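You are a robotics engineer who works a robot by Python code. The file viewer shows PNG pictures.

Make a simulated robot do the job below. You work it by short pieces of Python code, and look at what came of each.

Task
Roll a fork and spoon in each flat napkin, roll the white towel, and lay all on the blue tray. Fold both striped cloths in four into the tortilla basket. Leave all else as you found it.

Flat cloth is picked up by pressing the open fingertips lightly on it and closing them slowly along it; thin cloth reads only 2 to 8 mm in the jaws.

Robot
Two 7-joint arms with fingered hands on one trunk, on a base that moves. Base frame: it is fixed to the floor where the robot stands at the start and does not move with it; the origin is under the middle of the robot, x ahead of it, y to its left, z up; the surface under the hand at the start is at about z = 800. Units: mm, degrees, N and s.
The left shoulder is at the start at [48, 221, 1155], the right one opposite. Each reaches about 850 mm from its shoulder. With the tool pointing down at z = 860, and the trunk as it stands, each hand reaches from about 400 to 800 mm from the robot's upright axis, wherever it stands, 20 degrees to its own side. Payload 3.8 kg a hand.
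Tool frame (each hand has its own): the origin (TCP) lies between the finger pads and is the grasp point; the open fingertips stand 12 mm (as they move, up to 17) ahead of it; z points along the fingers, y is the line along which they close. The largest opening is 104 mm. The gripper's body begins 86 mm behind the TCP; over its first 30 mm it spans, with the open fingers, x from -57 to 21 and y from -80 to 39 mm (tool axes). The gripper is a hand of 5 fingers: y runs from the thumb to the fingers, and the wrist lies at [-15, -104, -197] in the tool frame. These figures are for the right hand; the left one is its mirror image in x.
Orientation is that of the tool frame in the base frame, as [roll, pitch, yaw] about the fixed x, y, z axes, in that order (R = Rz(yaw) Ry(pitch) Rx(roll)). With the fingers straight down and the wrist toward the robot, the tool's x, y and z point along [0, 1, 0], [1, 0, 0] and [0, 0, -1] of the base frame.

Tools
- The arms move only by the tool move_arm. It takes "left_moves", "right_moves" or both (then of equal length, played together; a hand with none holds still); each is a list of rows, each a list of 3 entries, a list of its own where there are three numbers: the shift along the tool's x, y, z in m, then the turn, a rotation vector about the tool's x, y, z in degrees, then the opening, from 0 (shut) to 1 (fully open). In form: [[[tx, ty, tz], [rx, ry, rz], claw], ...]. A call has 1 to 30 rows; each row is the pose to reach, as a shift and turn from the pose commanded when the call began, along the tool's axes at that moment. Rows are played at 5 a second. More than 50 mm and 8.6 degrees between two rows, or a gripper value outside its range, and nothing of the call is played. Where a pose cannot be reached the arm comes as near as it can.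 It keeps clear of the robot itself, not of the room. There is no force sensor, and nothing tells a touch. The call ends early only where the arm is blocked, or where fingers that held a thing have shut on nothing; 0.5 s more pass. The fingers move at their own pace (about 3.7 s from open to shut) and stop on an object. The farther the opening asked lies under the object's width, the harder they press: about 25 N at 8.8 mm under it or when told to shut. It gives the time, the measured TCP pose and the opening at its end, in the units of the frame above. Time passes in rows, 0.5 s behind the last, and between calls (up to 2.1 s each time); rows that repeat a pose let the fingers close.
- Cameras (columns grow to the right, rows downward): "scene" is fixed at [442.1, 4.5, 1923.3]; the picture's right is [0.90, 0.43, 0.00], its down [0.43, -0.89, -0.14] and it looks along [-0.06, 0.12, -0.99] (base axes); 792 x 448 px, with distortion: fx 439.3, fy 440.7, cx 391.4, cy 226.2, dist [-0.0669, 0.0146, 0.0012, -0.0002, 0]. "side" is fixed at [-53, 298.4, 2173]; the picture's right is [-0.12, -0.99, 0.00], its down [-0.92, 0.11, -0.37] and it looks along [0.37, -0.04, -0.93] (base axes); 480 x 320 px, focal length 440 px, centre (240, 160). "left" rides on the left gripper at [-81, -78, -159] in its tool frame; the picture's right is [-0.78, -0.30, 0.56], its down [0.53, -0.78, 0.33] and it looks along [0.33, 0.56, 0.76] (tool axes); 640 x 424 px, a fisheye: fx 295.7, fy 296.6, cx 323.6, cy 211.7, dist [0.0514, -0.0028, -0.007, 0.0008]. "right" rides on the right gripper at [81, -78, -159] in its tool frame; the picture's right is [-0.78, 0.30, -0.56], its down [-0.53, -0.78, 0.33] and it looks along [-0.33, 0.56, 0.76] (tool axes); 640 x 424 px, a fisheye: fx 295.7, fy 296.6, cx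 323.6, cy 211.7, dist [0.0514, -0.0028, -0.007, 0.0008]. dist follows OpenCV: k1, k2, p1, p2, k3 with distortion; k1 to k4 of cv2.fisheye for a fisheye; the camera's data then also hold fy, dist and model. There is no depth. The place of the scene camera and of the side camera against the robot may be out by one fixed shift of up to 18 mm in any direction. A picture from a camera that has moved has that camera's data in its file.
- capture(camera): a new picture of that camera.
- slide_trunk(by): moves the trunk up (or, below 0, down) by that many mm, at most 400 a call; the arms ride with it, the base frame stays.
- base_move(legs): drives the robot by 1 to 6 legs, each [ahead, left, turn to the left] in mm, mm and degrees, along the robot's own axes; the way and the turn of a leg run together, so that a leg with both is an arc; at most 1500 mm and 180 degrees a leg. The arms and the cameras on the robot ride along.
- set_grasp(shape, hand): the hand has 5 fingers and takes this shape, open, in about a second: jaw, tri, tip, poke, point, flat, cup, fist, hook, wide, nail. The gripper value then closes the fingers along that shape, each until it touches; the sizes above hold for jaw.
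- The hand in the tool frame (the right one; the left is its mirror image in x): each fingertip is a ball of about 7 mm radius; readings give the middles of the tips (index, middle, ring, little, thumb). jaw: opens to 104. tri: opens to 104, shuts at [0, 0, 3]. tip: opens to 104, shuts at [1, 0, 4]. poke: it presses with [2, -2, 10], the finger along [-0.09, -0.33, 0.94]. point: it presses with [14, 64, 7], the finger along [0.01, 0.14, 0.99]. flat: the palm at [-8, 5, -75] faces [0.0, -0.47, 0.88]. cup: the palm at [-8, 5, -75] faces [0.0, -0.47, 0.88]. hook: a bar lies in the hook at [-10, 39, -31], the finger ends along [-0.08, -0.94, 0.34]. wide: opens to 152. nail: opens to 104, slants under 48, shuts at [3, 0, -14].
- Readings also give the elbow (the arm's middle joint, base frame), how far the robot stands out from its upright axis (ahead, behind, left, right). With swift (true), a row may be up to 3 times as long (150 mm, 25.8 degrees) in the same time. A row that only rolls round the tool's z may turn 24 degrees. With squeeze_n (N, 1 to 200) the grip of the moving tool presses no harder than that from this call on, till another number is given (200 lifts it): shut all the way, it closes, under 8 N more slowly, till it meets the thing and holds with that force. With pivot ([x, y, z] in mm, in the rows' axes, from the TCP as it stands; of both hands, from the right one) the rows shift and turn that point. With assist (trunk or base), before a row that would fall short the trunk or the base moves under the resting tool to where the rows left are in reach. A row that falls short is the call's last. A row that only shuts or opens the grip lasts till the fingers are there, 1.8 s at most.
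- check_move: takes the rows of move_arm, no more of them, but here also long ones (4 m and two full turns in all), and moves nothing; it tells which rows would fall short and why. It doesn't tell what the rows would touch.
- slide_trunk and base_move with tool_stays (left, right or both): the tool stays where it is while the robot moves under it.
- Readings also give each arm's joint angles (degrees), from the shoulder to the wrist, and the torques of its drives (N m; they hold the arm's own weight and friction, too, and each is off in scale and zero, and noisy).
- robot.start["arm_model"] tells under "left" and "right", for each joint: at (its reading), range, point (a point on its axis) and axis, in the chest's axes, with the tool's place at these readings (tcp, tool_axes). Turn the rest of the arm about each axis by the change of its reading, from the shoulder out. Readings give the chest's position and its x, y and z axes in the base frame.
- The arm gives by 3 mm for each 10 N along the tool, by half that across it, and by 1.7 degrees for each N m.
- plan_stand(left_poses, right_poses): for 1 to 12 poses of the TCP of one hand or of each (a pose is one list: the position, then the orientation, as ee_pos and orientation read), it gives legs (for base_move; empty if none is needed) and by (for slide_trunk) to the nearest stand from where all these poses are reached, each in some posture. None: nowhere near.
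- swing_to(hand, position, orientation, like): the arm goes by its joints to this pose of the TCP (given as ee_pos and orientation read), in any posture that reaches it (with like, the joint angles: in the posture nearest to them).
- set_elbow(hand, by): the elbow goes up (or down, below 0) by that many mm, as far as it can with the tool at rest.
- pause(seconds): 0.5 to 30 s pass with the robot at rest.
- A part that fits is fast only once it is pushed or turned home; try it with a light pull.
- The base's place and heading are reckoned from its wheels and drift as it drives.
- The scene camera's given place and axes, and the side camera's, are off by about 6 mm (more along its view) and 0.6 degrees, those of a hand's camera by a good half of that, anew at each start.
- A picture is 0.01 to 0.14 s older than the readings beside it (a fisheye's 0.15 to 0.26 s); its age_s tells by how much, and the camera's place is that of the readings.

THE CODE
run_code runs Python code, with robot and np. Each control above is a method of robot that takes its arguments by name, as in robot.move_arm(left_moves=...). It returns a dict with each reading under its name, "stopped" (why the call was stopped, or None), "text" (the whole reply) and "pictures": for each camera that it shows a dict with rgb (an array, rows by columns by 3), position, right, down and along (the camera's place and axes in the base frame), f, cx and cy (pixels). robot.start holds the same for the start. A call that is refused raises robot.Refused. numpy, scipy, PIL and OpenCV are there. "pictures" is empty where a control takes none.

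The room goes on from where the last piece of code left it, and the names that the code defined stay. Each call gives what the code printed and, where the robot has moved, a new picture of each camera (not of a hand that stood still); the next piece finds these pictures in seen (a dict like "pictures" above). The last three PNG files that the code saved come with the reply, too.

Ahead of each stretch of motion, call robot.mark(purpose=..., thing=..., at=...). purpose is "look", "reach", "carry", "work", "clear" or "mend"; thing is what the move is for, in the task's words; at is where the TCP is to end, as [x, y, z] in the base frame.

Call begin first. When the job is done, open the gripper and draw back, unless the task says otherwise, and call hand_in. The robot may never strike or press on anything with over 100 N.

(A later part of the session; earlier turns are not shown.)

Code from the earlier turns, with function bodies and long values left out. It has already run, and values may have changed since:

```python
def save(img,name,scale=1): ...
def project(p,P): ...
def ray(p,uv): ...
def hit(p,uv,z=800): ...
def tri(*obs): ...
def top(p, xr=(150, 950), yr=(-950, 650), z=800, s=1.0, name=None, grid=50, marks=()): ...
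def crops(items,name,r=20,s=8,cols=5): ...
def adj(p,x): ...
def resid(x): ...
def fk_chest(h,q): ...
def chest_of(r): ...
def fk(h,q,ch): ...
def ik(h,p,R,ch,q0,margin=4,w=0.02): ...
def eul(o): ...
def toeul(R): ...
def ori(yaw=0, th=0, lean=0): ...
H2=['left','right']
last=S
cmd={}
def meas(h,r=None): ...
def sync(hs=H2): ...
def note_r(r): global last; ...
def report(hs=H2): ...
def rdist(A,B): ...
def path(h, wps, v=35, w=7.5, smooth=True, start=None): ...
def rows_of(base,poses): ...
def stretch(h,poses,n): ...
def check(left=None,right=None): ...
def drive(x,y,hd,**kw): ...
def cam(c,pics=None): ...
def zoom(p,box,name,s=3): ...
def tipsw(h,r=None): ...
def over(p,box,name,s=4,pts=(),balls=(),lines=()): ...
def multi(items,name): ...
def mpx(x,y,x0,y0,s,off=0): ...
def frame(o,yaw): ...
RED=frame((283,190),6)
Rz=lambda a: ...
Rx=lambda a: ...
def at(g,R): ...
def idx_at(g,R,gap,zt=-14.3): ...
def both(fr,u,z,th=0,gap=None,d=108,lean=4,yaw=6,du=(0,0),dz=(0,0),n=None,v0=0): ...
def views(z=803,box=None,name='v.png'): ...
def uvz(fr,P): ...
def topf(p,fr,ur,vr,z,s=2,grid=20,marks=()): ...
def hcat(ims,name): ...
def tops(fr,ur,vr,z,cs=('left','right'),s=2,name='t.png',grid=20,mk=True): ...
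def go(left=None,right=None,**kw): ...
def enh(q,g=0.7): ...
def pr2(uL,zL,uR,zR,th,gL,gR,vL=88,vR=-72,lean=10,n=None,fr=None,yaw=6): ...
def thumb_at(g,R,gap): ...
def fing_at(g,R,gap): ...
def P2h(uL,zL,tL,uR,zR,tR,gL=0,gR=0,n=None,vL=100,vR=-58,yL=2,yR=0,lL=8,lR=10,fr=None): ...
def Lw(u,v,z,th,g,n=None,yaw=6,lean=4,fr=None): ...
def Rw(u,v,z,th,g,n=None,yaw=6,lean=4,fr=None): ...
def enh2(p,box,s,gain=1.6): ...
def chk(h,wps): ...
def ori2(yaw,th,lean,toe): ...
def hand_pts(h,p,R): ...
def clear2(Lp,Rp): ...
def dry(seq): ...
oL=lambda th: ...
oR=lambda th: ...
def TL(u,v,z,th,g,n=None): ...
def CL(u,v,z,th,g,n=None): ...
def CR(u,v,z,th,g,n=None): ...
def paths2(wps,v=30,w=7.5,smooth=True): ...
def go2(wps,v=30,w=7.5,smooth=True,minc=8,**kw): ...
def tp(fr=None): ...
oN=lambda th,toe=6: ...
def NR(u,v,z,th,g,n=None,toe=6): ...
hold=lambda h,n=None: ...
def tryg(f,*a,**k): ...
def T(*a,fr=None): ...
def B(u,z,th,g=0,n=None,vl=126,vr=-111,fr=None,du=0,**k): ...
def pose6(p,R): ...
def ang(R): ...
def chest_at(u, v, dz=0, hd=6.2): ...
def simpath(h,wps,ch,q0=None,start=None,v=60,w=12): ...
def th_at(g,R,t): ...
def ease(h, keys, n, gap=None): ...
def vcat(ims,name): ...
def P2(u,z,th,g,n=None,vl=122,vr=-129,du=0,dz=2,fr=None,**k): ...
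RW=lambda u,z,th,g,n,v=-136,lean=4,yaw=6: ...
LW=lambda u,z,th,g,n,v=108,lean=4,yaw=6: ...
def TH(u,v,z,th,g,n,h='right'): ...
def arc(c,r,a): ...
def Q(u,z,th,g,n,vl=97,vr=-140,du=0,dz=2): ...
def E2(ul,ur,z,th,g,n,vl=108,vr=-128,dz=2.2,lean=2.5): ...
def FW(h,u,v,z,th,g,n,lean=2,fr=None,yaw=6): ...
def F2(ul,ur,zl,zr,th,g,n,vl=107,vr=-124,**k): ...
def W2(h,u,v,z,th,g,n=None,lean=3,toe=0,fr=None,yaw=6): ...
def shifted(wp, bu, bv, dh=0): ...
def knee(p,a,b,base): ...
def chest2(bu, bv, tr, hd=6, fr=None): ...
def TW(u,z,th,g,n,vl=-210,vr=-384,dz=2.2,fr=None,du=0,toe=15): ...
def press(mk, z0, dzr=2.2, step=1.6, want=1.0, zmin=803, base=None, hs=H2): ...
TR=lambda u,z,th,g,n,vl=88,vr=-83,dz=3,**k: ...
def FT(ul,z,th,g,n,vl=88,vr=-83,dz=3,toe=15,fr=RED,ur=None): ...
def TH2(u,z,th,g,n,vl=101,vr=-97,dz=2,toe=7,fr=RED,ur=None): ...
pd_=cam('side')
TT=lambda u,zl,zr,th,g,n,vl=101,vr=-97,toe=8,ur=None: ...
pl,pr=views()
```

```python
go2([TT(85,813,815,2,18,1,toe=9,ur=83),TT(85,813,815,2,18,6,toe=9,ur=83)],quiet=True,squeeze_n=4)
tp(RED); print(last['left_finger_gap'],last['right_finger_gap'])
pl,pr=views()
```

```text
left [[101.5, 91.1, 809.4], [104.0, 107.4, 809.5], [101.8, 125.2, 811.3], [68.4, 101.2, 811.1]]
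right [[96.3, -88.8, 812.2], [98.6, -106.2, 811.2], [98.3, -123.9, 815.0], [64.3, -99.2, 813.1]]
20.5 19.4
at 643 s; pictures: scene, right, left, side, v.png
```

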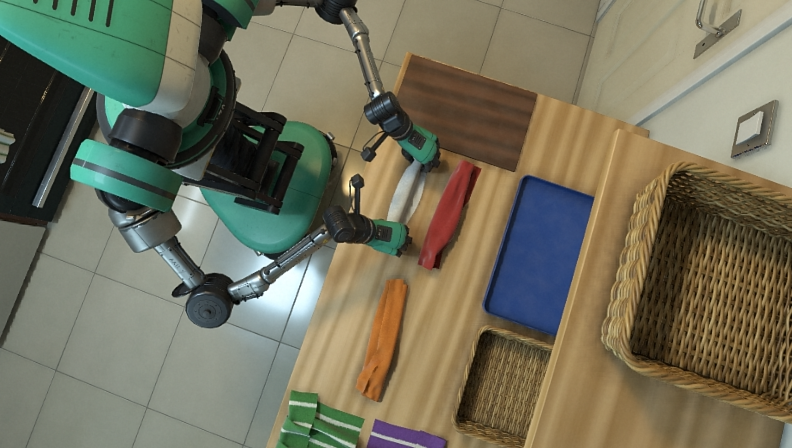

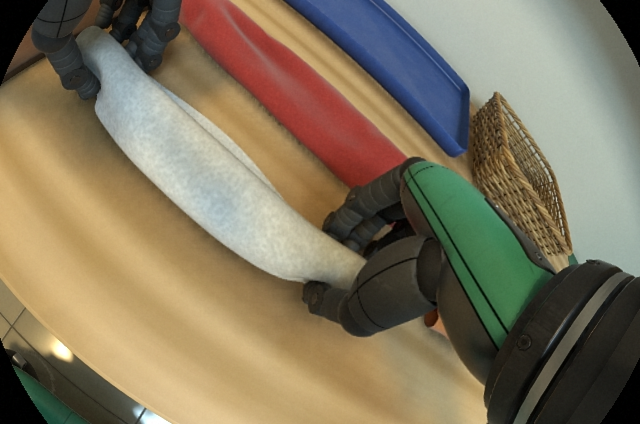

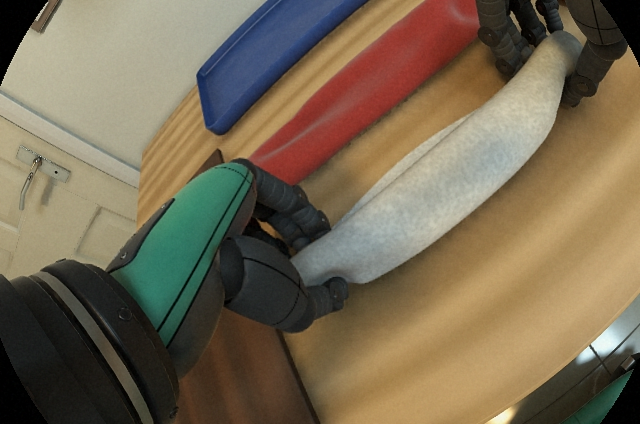

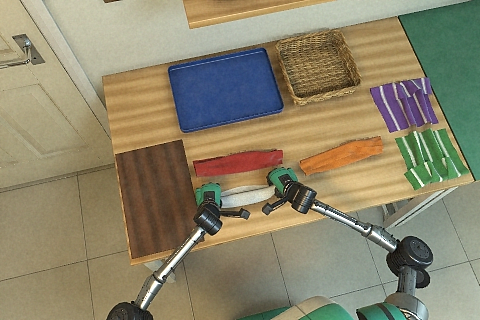

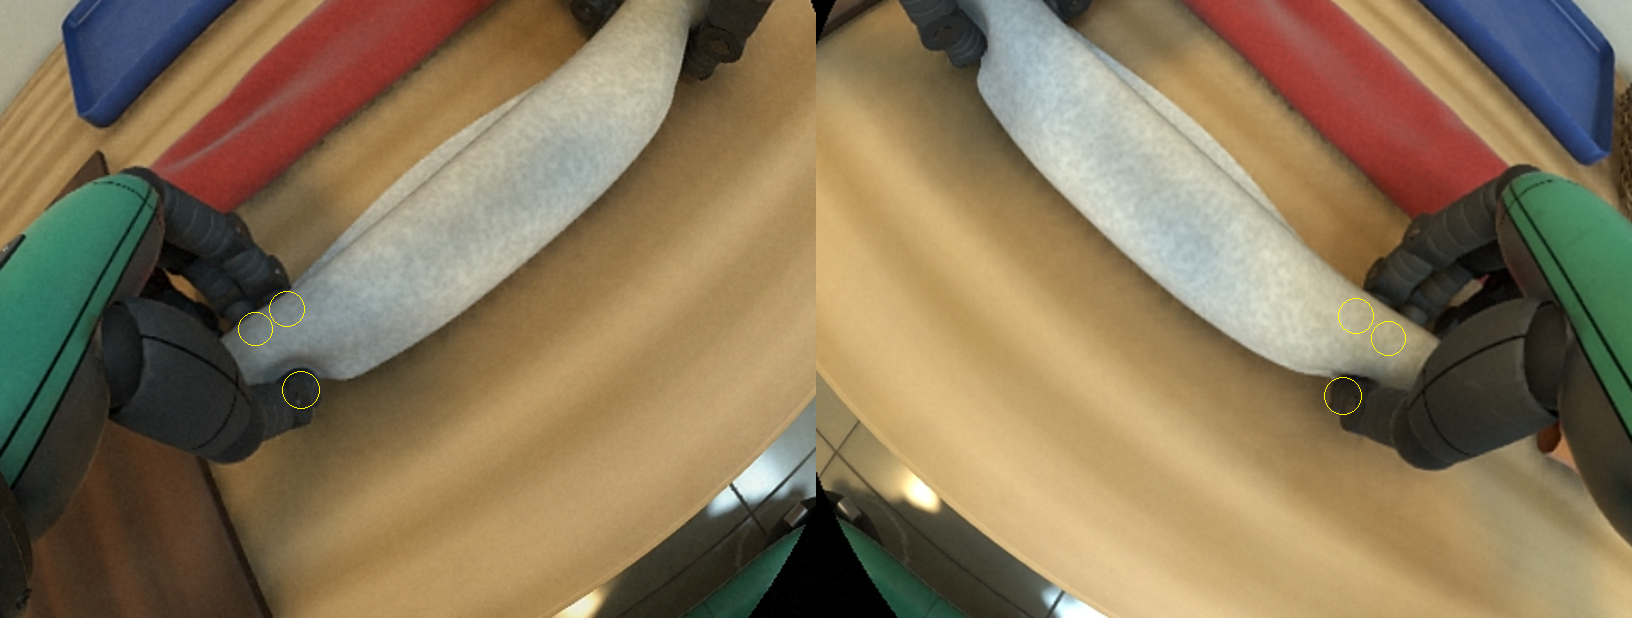

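```python
robot.mark(purpose="carry",thing="white towel",at=RED(400,-8,822).tolist())
go2([TT(85,813,815,2,10,2,toe=9,ur=83),TT(85,822,824,2,10,2,toe=9,ur=83),TT(100,875,877,-6,10,4,toe=9,ur=99,vl=99,vr=-99)],quiet=True,squeeze_n=5)
tp(RED); print(last['left_finger_gap'],last['right_finger_gap'])
pl,pr=views(); ps=cam('scene'); zoom(ps,(360,130,480,280),'z.png',6)
```

```text
left [[113.2, 89.7, 870.3], [114.9, 106.1, 870.3], [115.1, 123.6, 871.8], [83.8, 98.8, 873.7]]
right [[110.7, -90.4, 873.0], [112.1, -107.6, 870.4], [109.3, -125.6, 873.8], [82.9, -100.4, 876.4]]
17.1 14.4
at 646 s; pictures: scene, right, left, side, v.png, z.png
```

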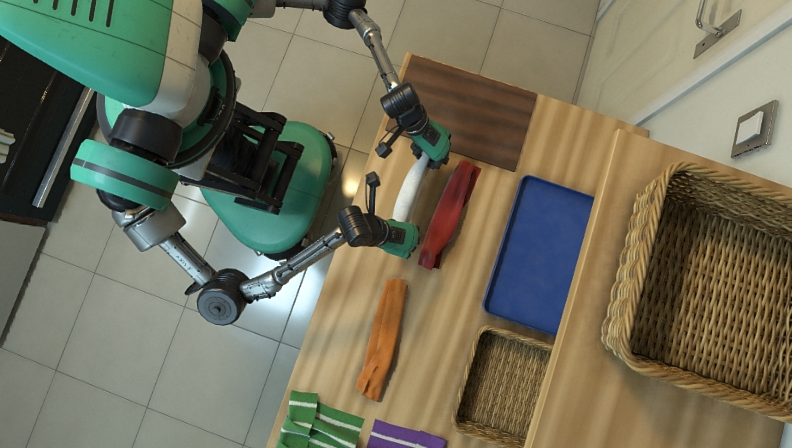

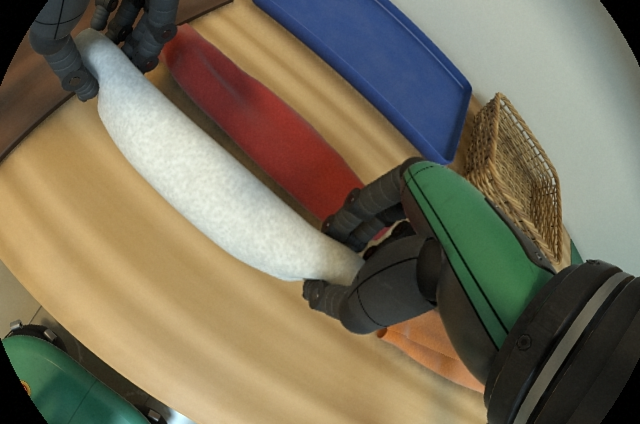

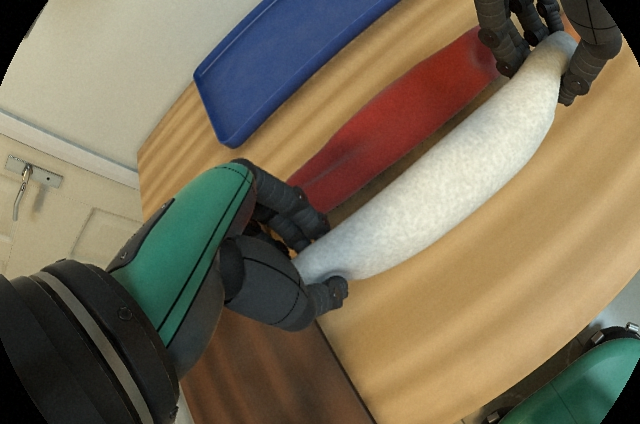

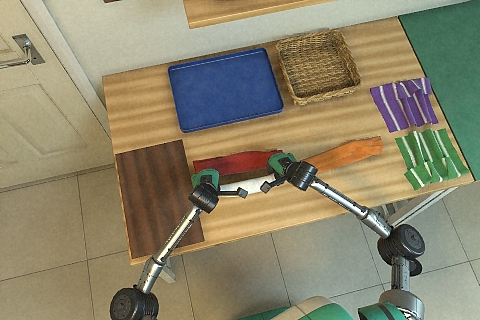

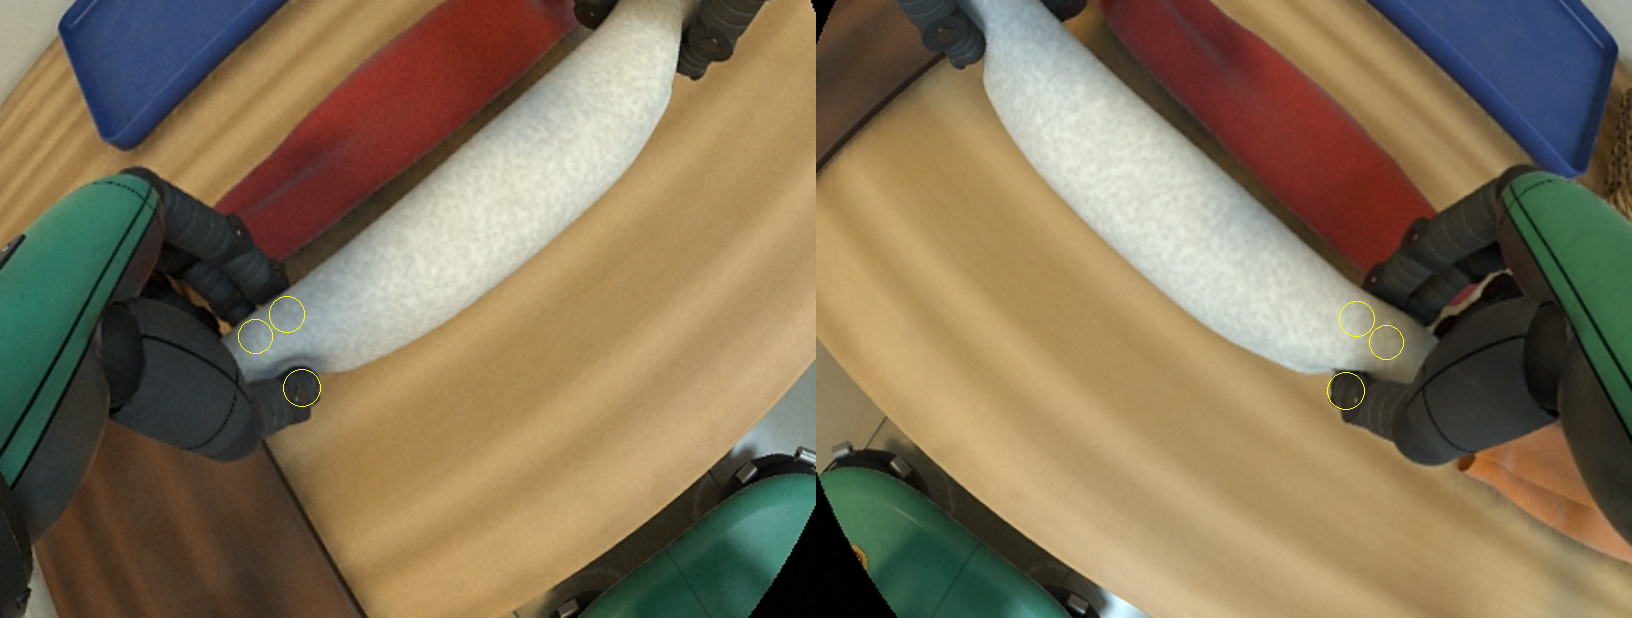

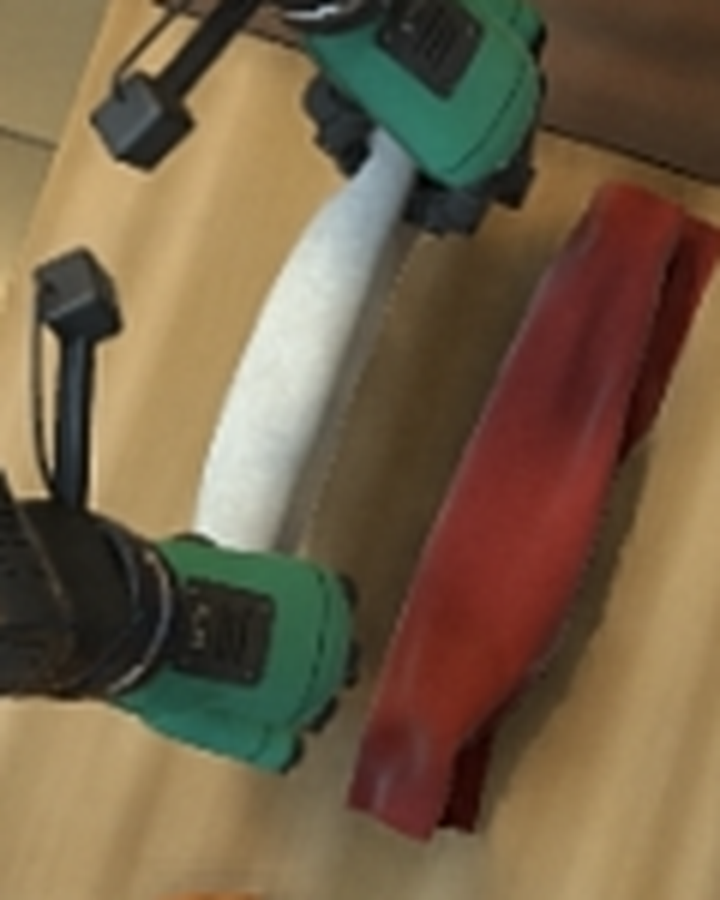

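```python
b=RED(-240,3,0); r=drive(b[0],b[1],6.1); print(uvz(RED,[*last['robot x, y, heading'][:2],0]))
tp(RED)
go2([TT(372,858,860,-28,10,3,toe=7,vl=92,vr=-106),TT(384,842,844,-42,10,3,toe=6,vl=92,vr=-106)],quiet=True,squeeze_n=5)
tp(RED); report()
pl,pr=views(); ps=cam('scene'); pd_=cam('side')
hcat([topf(q,RED,(280,660),(-230,230),822,1.8,40) for q in (pl,pr)],'t.png')
zoom(ps,(450,150,610,350),'z.png',5)
```

```text
base [48.0, 164.7, 6.0] None
[-236.35721553   -0.59721508    0.        ]
left [[362.6, 80.4, 869.2], [364.3, 96.9, 869.2], [362.8, 115.3, 872.0], [333.2, 89.6, 872.6]]
right [[358.7, -99.7, 872.7], [360.1, -117.0, 870.0], [357.2, -134.9, 873.4], [330.9, -109.6, 876.0]]
left [[389.7, 82.9, 832.6], [391.6, 100.7, 831.6], [391.2, 119.0, 835.5], [368.5, 91.6, 852.0]]
right [[387.2, -97.5, 834.1], [387.9, -115.1, 832.6], [387.1, -132.3, 836.8], [367.6, -105.6, 853.8]]
left t 655.5 pos [653.7 320.8 843.9] err [-1.6 -0.8  1.9] rot err [ 0.1 -0.7 -0.2] gap 16.3 
   q [91.5, -3.5, -54.9, 13.3, 59.2, -92.1, 10.5] elb [376.1, 381.0, 1082.9] 
   tq [19.86, 1.51, 0.6, 2.99, -0.56, -0.19, -0.05] 
   tips [[-6.9, 13.8, 3.8], [11.0, 14.0, 2.9], [28.8, 9.2, -0.2], [43.1, 12.9, -11.8], [-1.3, -15.7, 3.1]]
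right t 655.5 pos [673.8 125.4 844.2] err [-2.2  0.7  0.2] rot err [-0.1  0.   0.4] gap 14.1 
   q [90.4, -0.6, -53.5, 16.2, 58.8, -93.6, 10.3] elb [416.1, 10.0, 1078.0] 
   tq [15.42, 1.89, 0.84, 1.5, -0.59, -0.35, -0.04] 
   tips [[6.2, 11.4, 4.2], [-11.4, 11.1, 4.2], [-28.1, 5.8, 1.0], [-42.4, 7.5, -12.5], [1.3, -17.0, 2.5]]
at 656 s; pictures: scene, right, left, side, v.png, t.png, z.png
```

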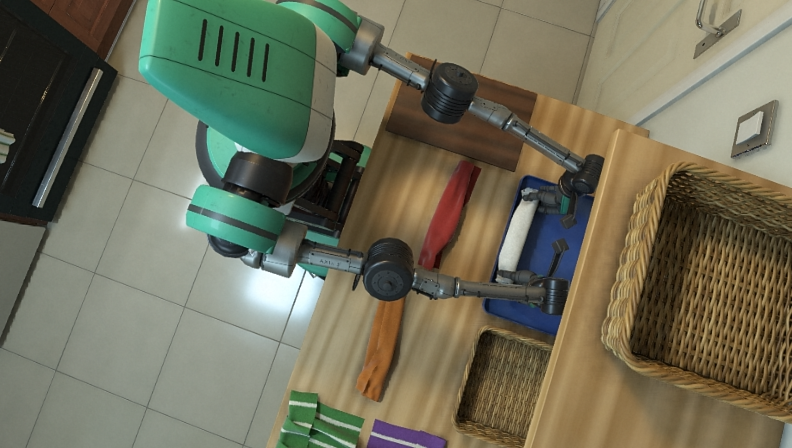

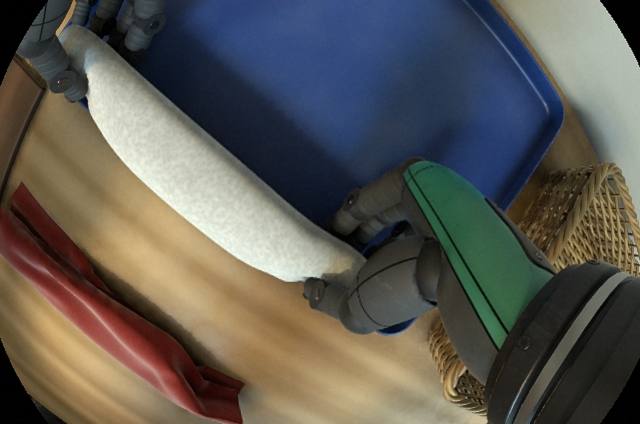

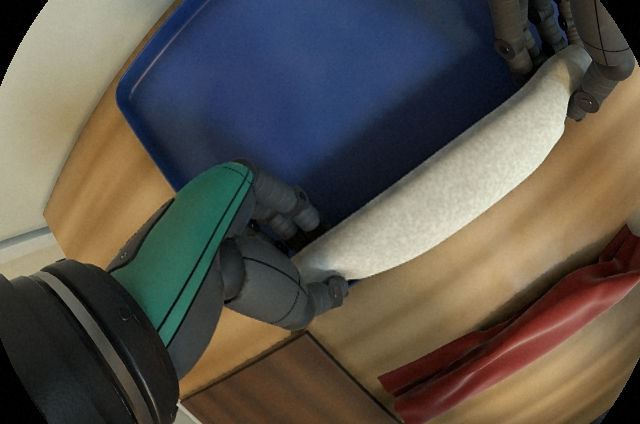

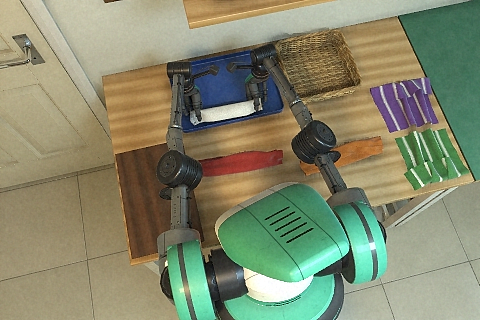

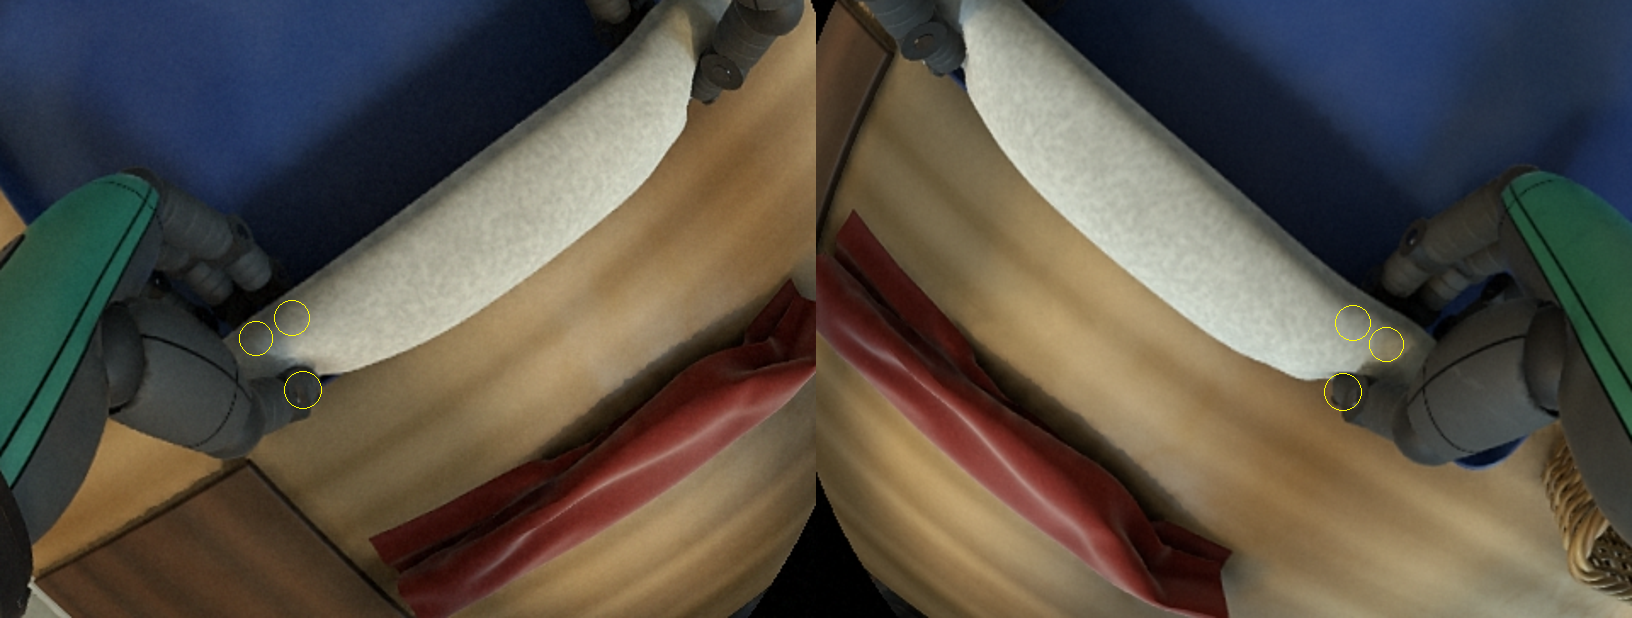

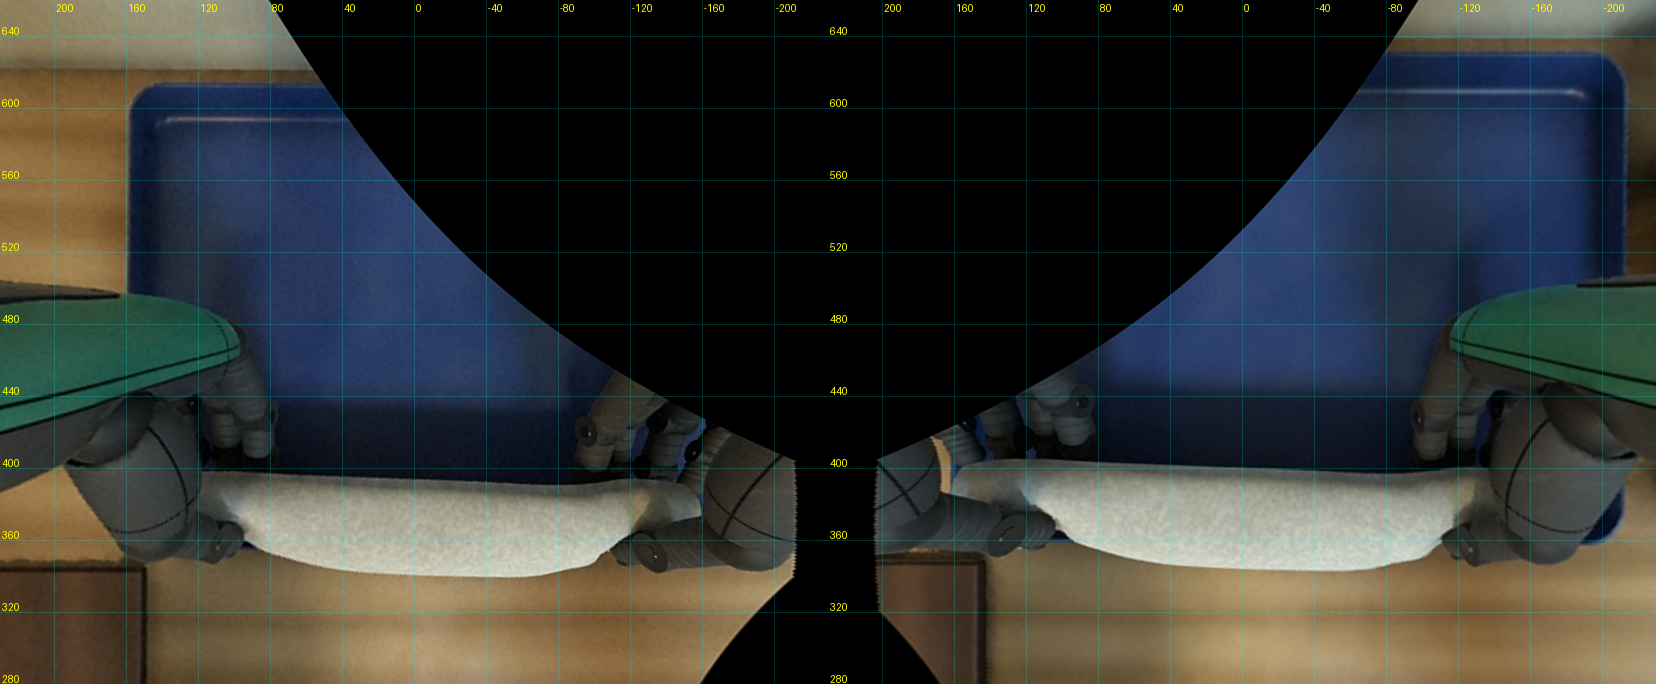

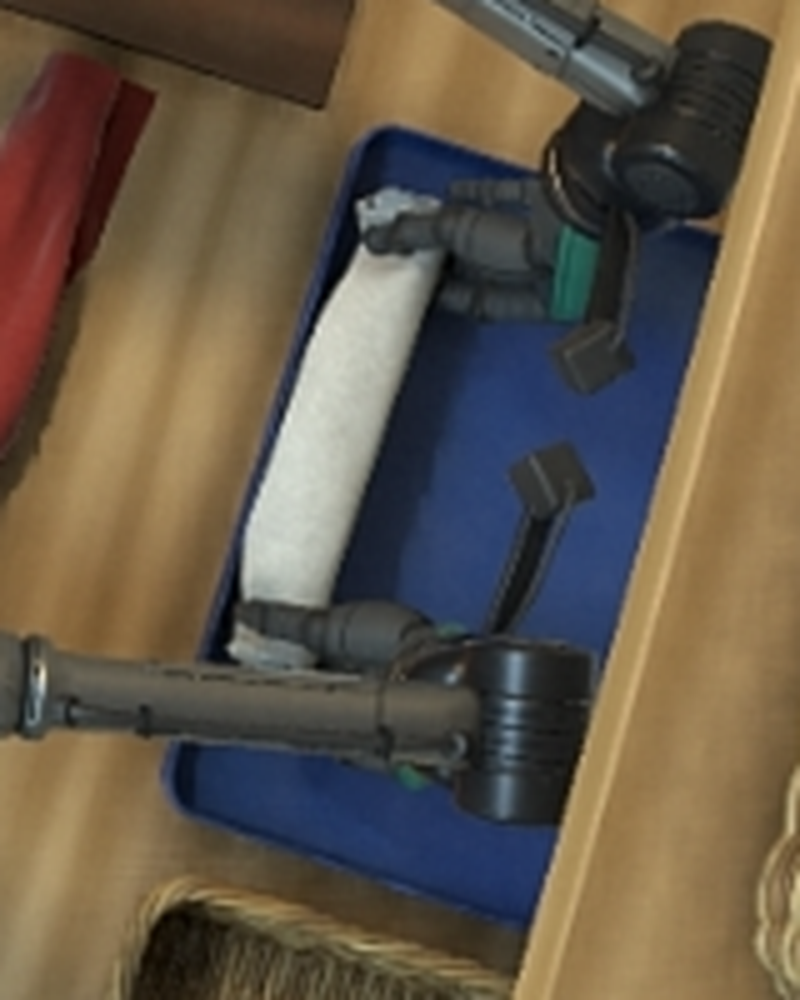

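```python
cmd['left'][2]=10; cmd['right'][2]=10
go2([TT(386,833,835,-38,10,2,toe=6,vl=80,vr=-118),TT(394,825,828,-32,10,3,toe=6,vl=78,vr=-120)],quiet=True,squeeze_n=5)
tp(RED); report()
pl,pr=views(); ps=cam('scene'); zoom(ps,(450,150,610,350),'z.png',5)
```

```text
left [[402.5, 68.4, 816.6], [403.1, 86.8, 814.8], [402.7, 105.3, 820.3], [379.1, 78.9, 833.4]]
right [[401.4, -112.8, 819.2], [402.4, -128.7, 818.0], [399.5, -147.0, 821.9], [378.5, -120.2, 835.6]]
left t 657.1 pos [665.1 308.3 827.1] err [-1.6 -0.5  2.1] rot err [ 0.1 -0.8 -0.3] gap 16.7 
   q [81.4, 8.2, -55.9, 43.5, 56.2, -88.8, 23.2] elb [363.0, 438.8, 1030.8] 
   tq [19.04, 1.75, 3.95, 2.7, -0.5, -0.12, -0.09] 
   tips [[-7.6, 15.0, 3.9], [10.8, 14.4, 4.7], [28.8, 9.2, -0.2], [43.1, 12.9, -11.8], [-0.4, -14.7, 1.5]]
right t 657.1 pos [686.7 112.  828.4] err [-0.7  0.2  0.4] rot err [-0.  0.  0.] gap 13.7 
   q [80.2, 13.0, -52.9, 45.2, 56.5, -90.4, 20.0] elb [411.0, -61.2, 1026.9] 
   tq [14.89, 1.43, 4.93, 1.18, -0.61, -0.27, -0.08] 
   tips [[5.5, 12.4, 3.7], [-10.4, 12.2, 3.6], [-28.1, 5.8, 1.0], [-42.4, 7.5, -12.5], [1.2, -16.4, 1.8]]
at 658 s; pictures: scene, right, left, side, v.png, z.png
```

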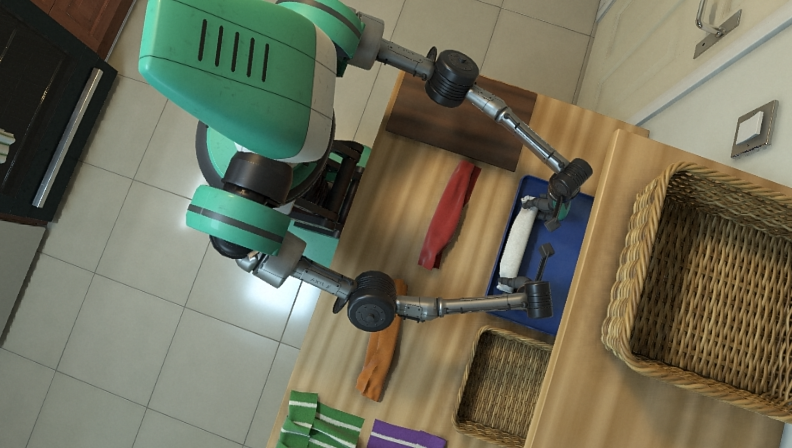

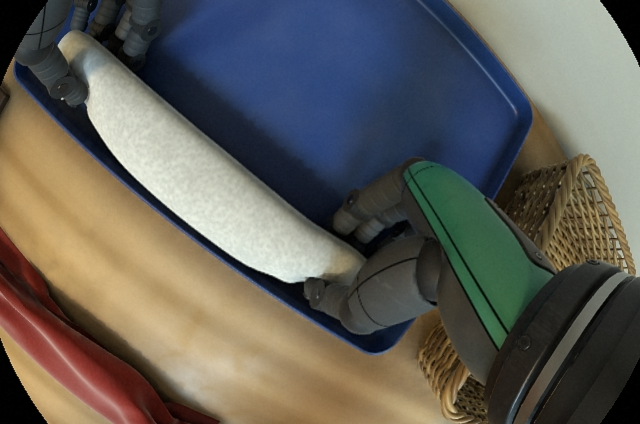

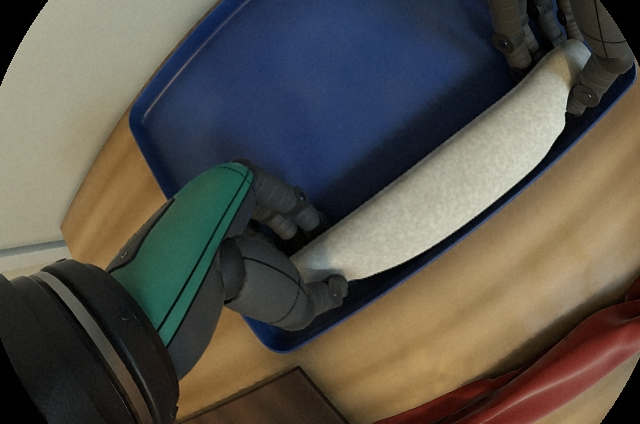

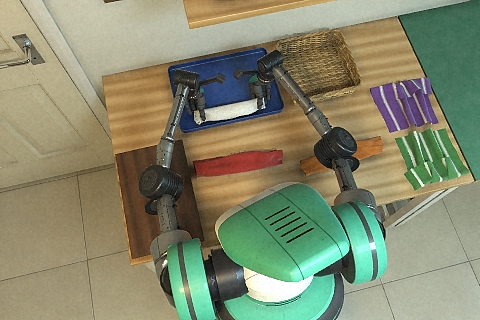

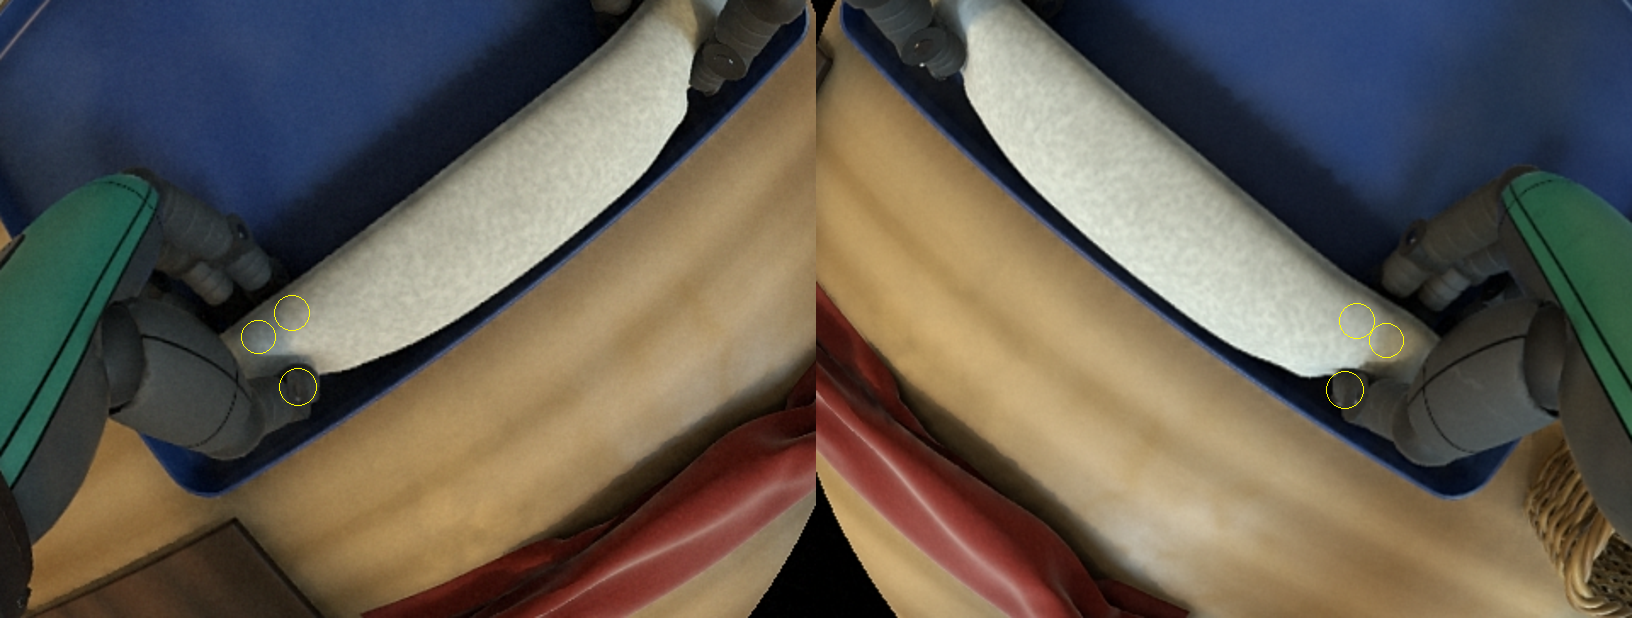

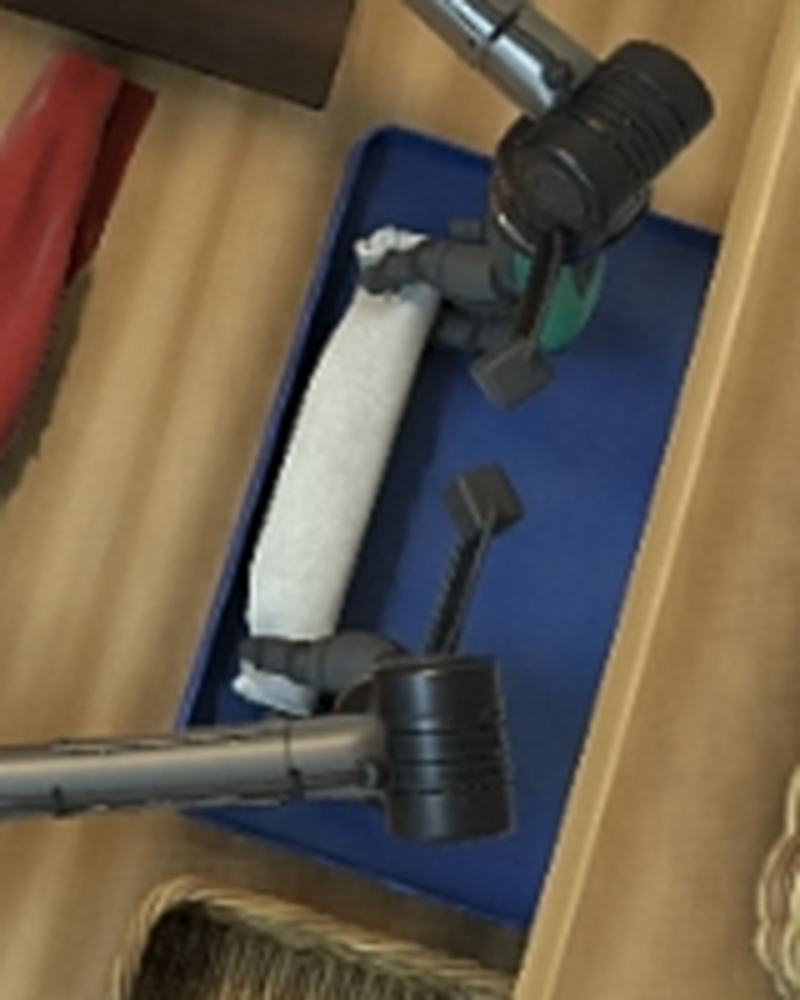

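```python
FF=lambda u,z,th,g,n,vl=78,vr=-120,toe=6: FT(u,z,th,g,n,vl=vl,vr=vr,toe=toe,dz=4)
go2([TT(395,821,825,-32,10,2,toe=6,vl=78,vr=-120)],quiet=True,squeeze_n=5); report()
robot.mark(purpose="clear",thing="white towel",at=RED(395,-20,885).tolist())
go2([FF(412,810.5,-29,32,3),FF(428,812,-22,54,3),FF(438,845,-12,64,3,toe=8),FF(420,885,-4,64,3,toe=9)],quiet=True,squeeze_n=5)
pl,pr=views(); ps=cam('scene'); pd_=cam('side')
hcat([topf(q,RED,(280,560),(-230,200),825,2,20) for q in (pl,pr)],'t.png')
zoom(ps,(450,150,610,350),'z.png',5)
```

```text
left t 659.8 pos [666.5 308.7 823. ] err [-1.2 -0.2  2. ] rot err [-0.  -0.8 -0.3] gap 16.7 
   q [81.4, 7.7, -55.9, 42.2, 56.1, -88.1, 22.6] elb [363.1, 436.1, 1031.1] 
   tq [18.9, 1.96, 3.7, 3.09, -0.52, -0.18, -0.08] 
   tips [[-7.6, 15.0, 3.9], [10.8, 14.4, 4.7], [28.8, 9.2, -0.2], [43.1, 12.9, -11.8], [-0.4, -14.7, 1.5]]
right t 659.8 pos [688.2 112.3 824.9] err [-0.2  0.4 -0.1] rot err [-0.   0.   0.1] gap 13.7 
   q [80.2, 12.4, -52.9, 44.0, 56.4, -89.8, 19.5] elb [411.0, -58.1, 1027.9] 
   tq [14.96, 1.29, 4.85, 1.16, -0.54, -0.29, -0.08] 
   tips [[5.5, 12.4, 3.7], [-10.6, 10.2, 3.6], [-28.1, 5.8, 1.0], [-42.4, 7.5, -12.5], [1.2, -16.4, 1.8]]
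at 663 s; pictures: scene, right, left, side, v.png, t.png, z.png
```

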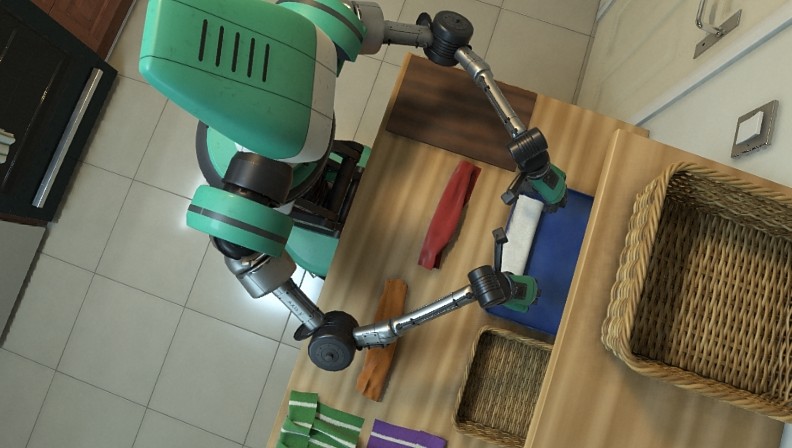

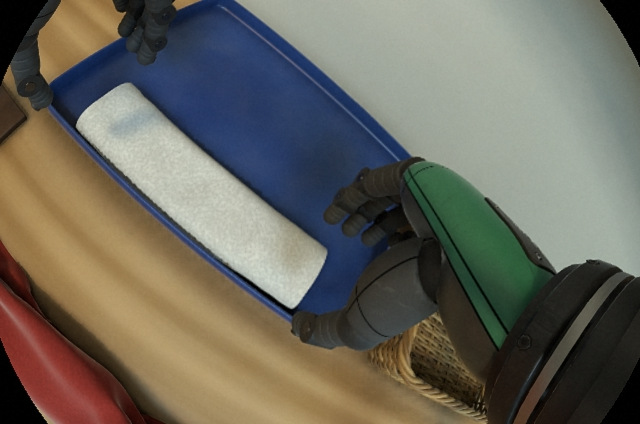

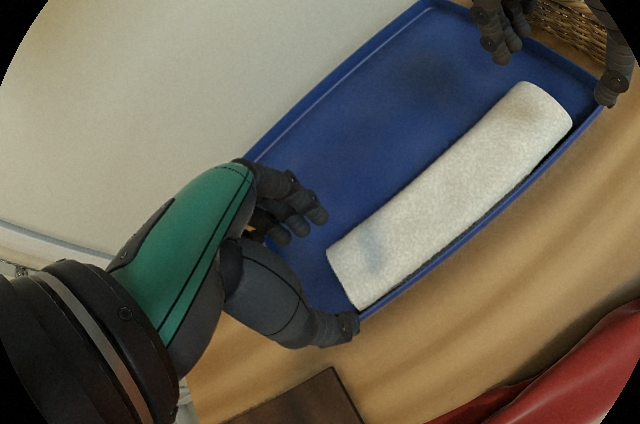

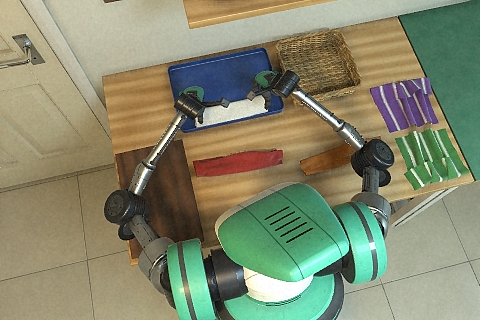

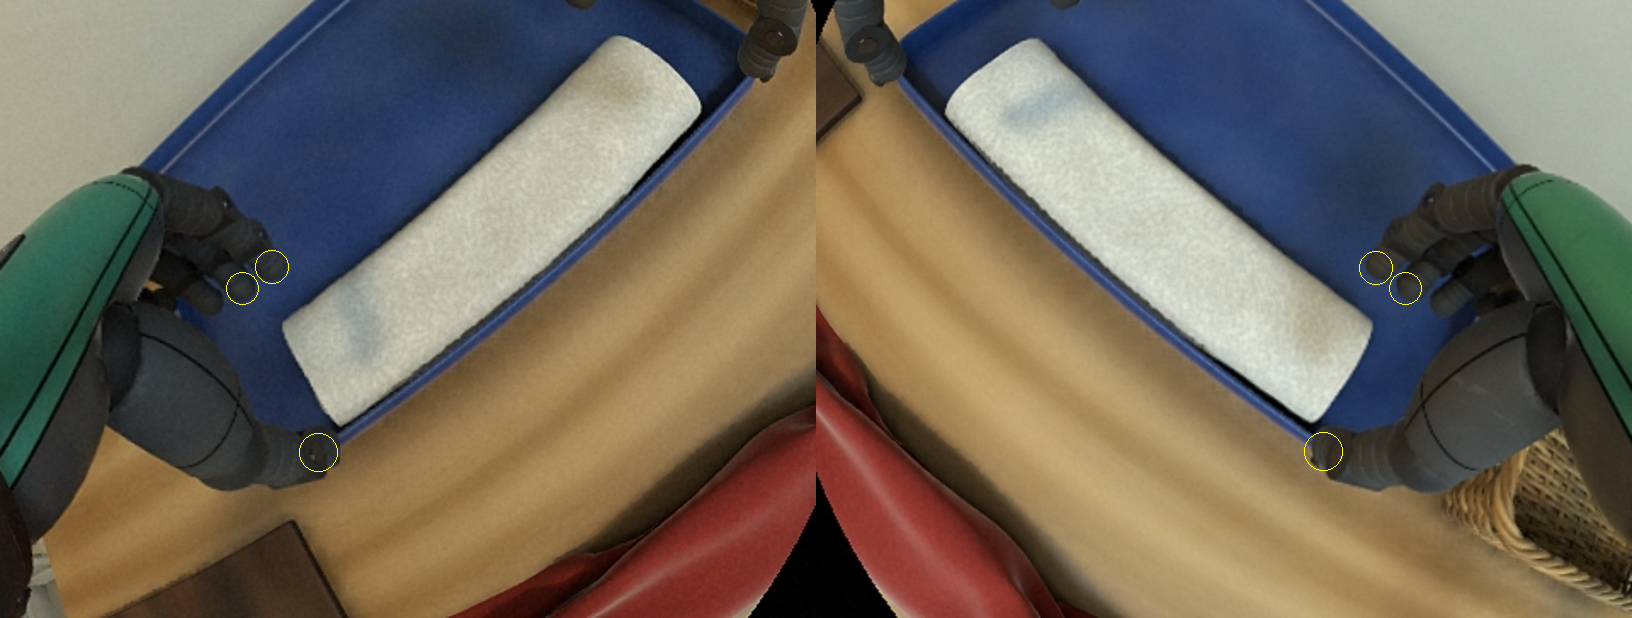

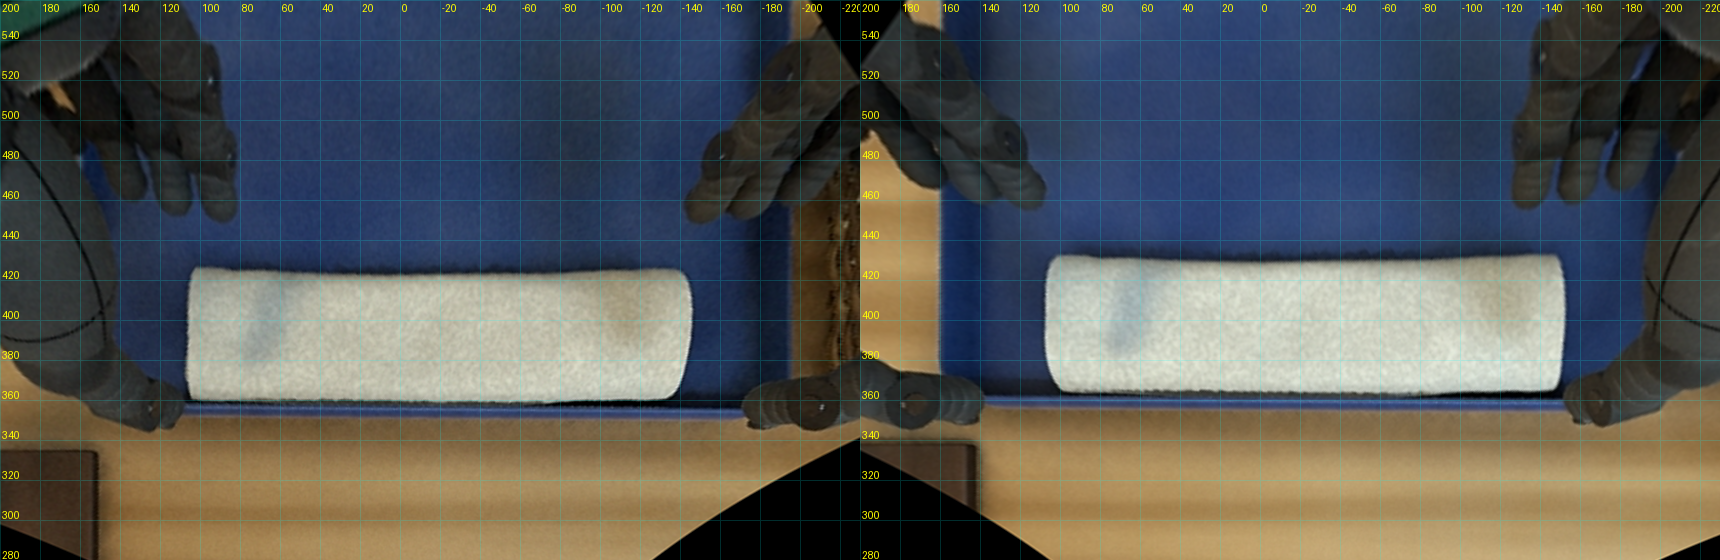

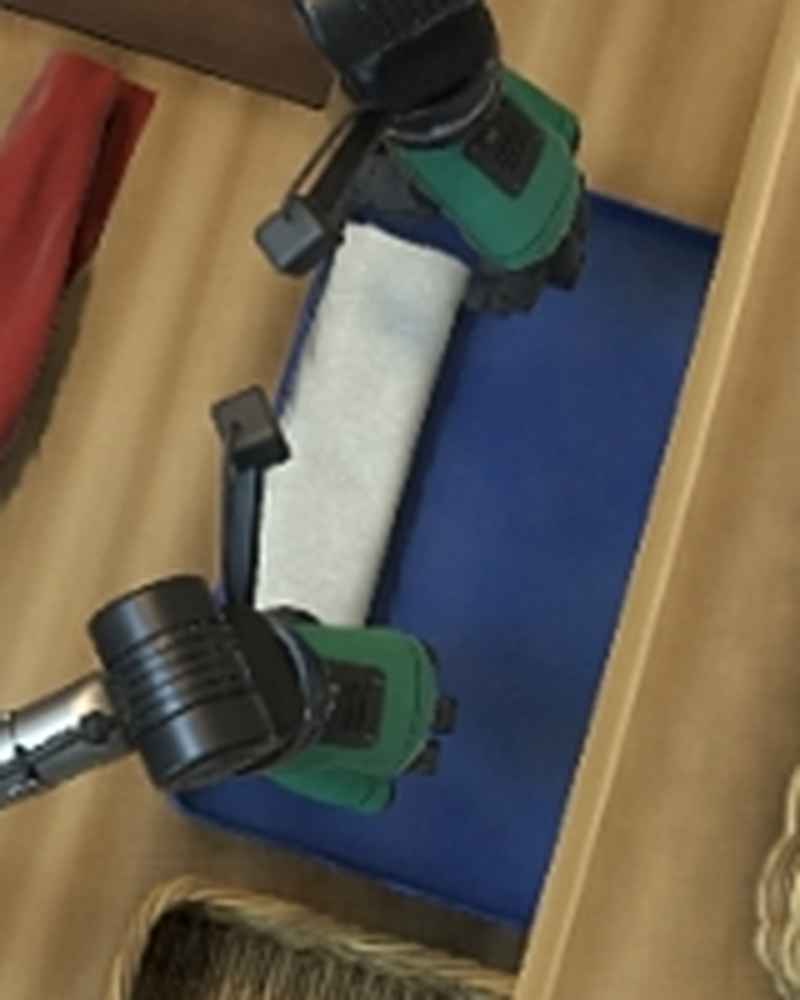

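```python
robot.mark(purpose="reach",thing="red napkin roll",at=RED(200,-10,815).tolist())
RR=lambda ul,ur,z,th,g,n,vl=112,vr=-136,toe=0,dz=2: [TR(ul,z,th,g,n,vl=vl,toe=toe)[0],TR(ur,z+dz,th,g,n,vr=vr,dz=0,toe=toe)[1]]
go2([RR(300,295,888,-4,64,3,vl=98,vr=-130,toe=4),RR(208,192,862,-2,64,5)],quiet=True)
pl,pr=views(); ps=cam('scene')
tops(RED,(130,290),(-200,190),812,s=2.3)
hcat([enh2(pl,(280,170,470,330),4),enh2(pr,(170,170,360,330),4)],'z.png')
```

```text
at 665 s; pictures: scene, right, left, side, v.png, t.png, z.png
```

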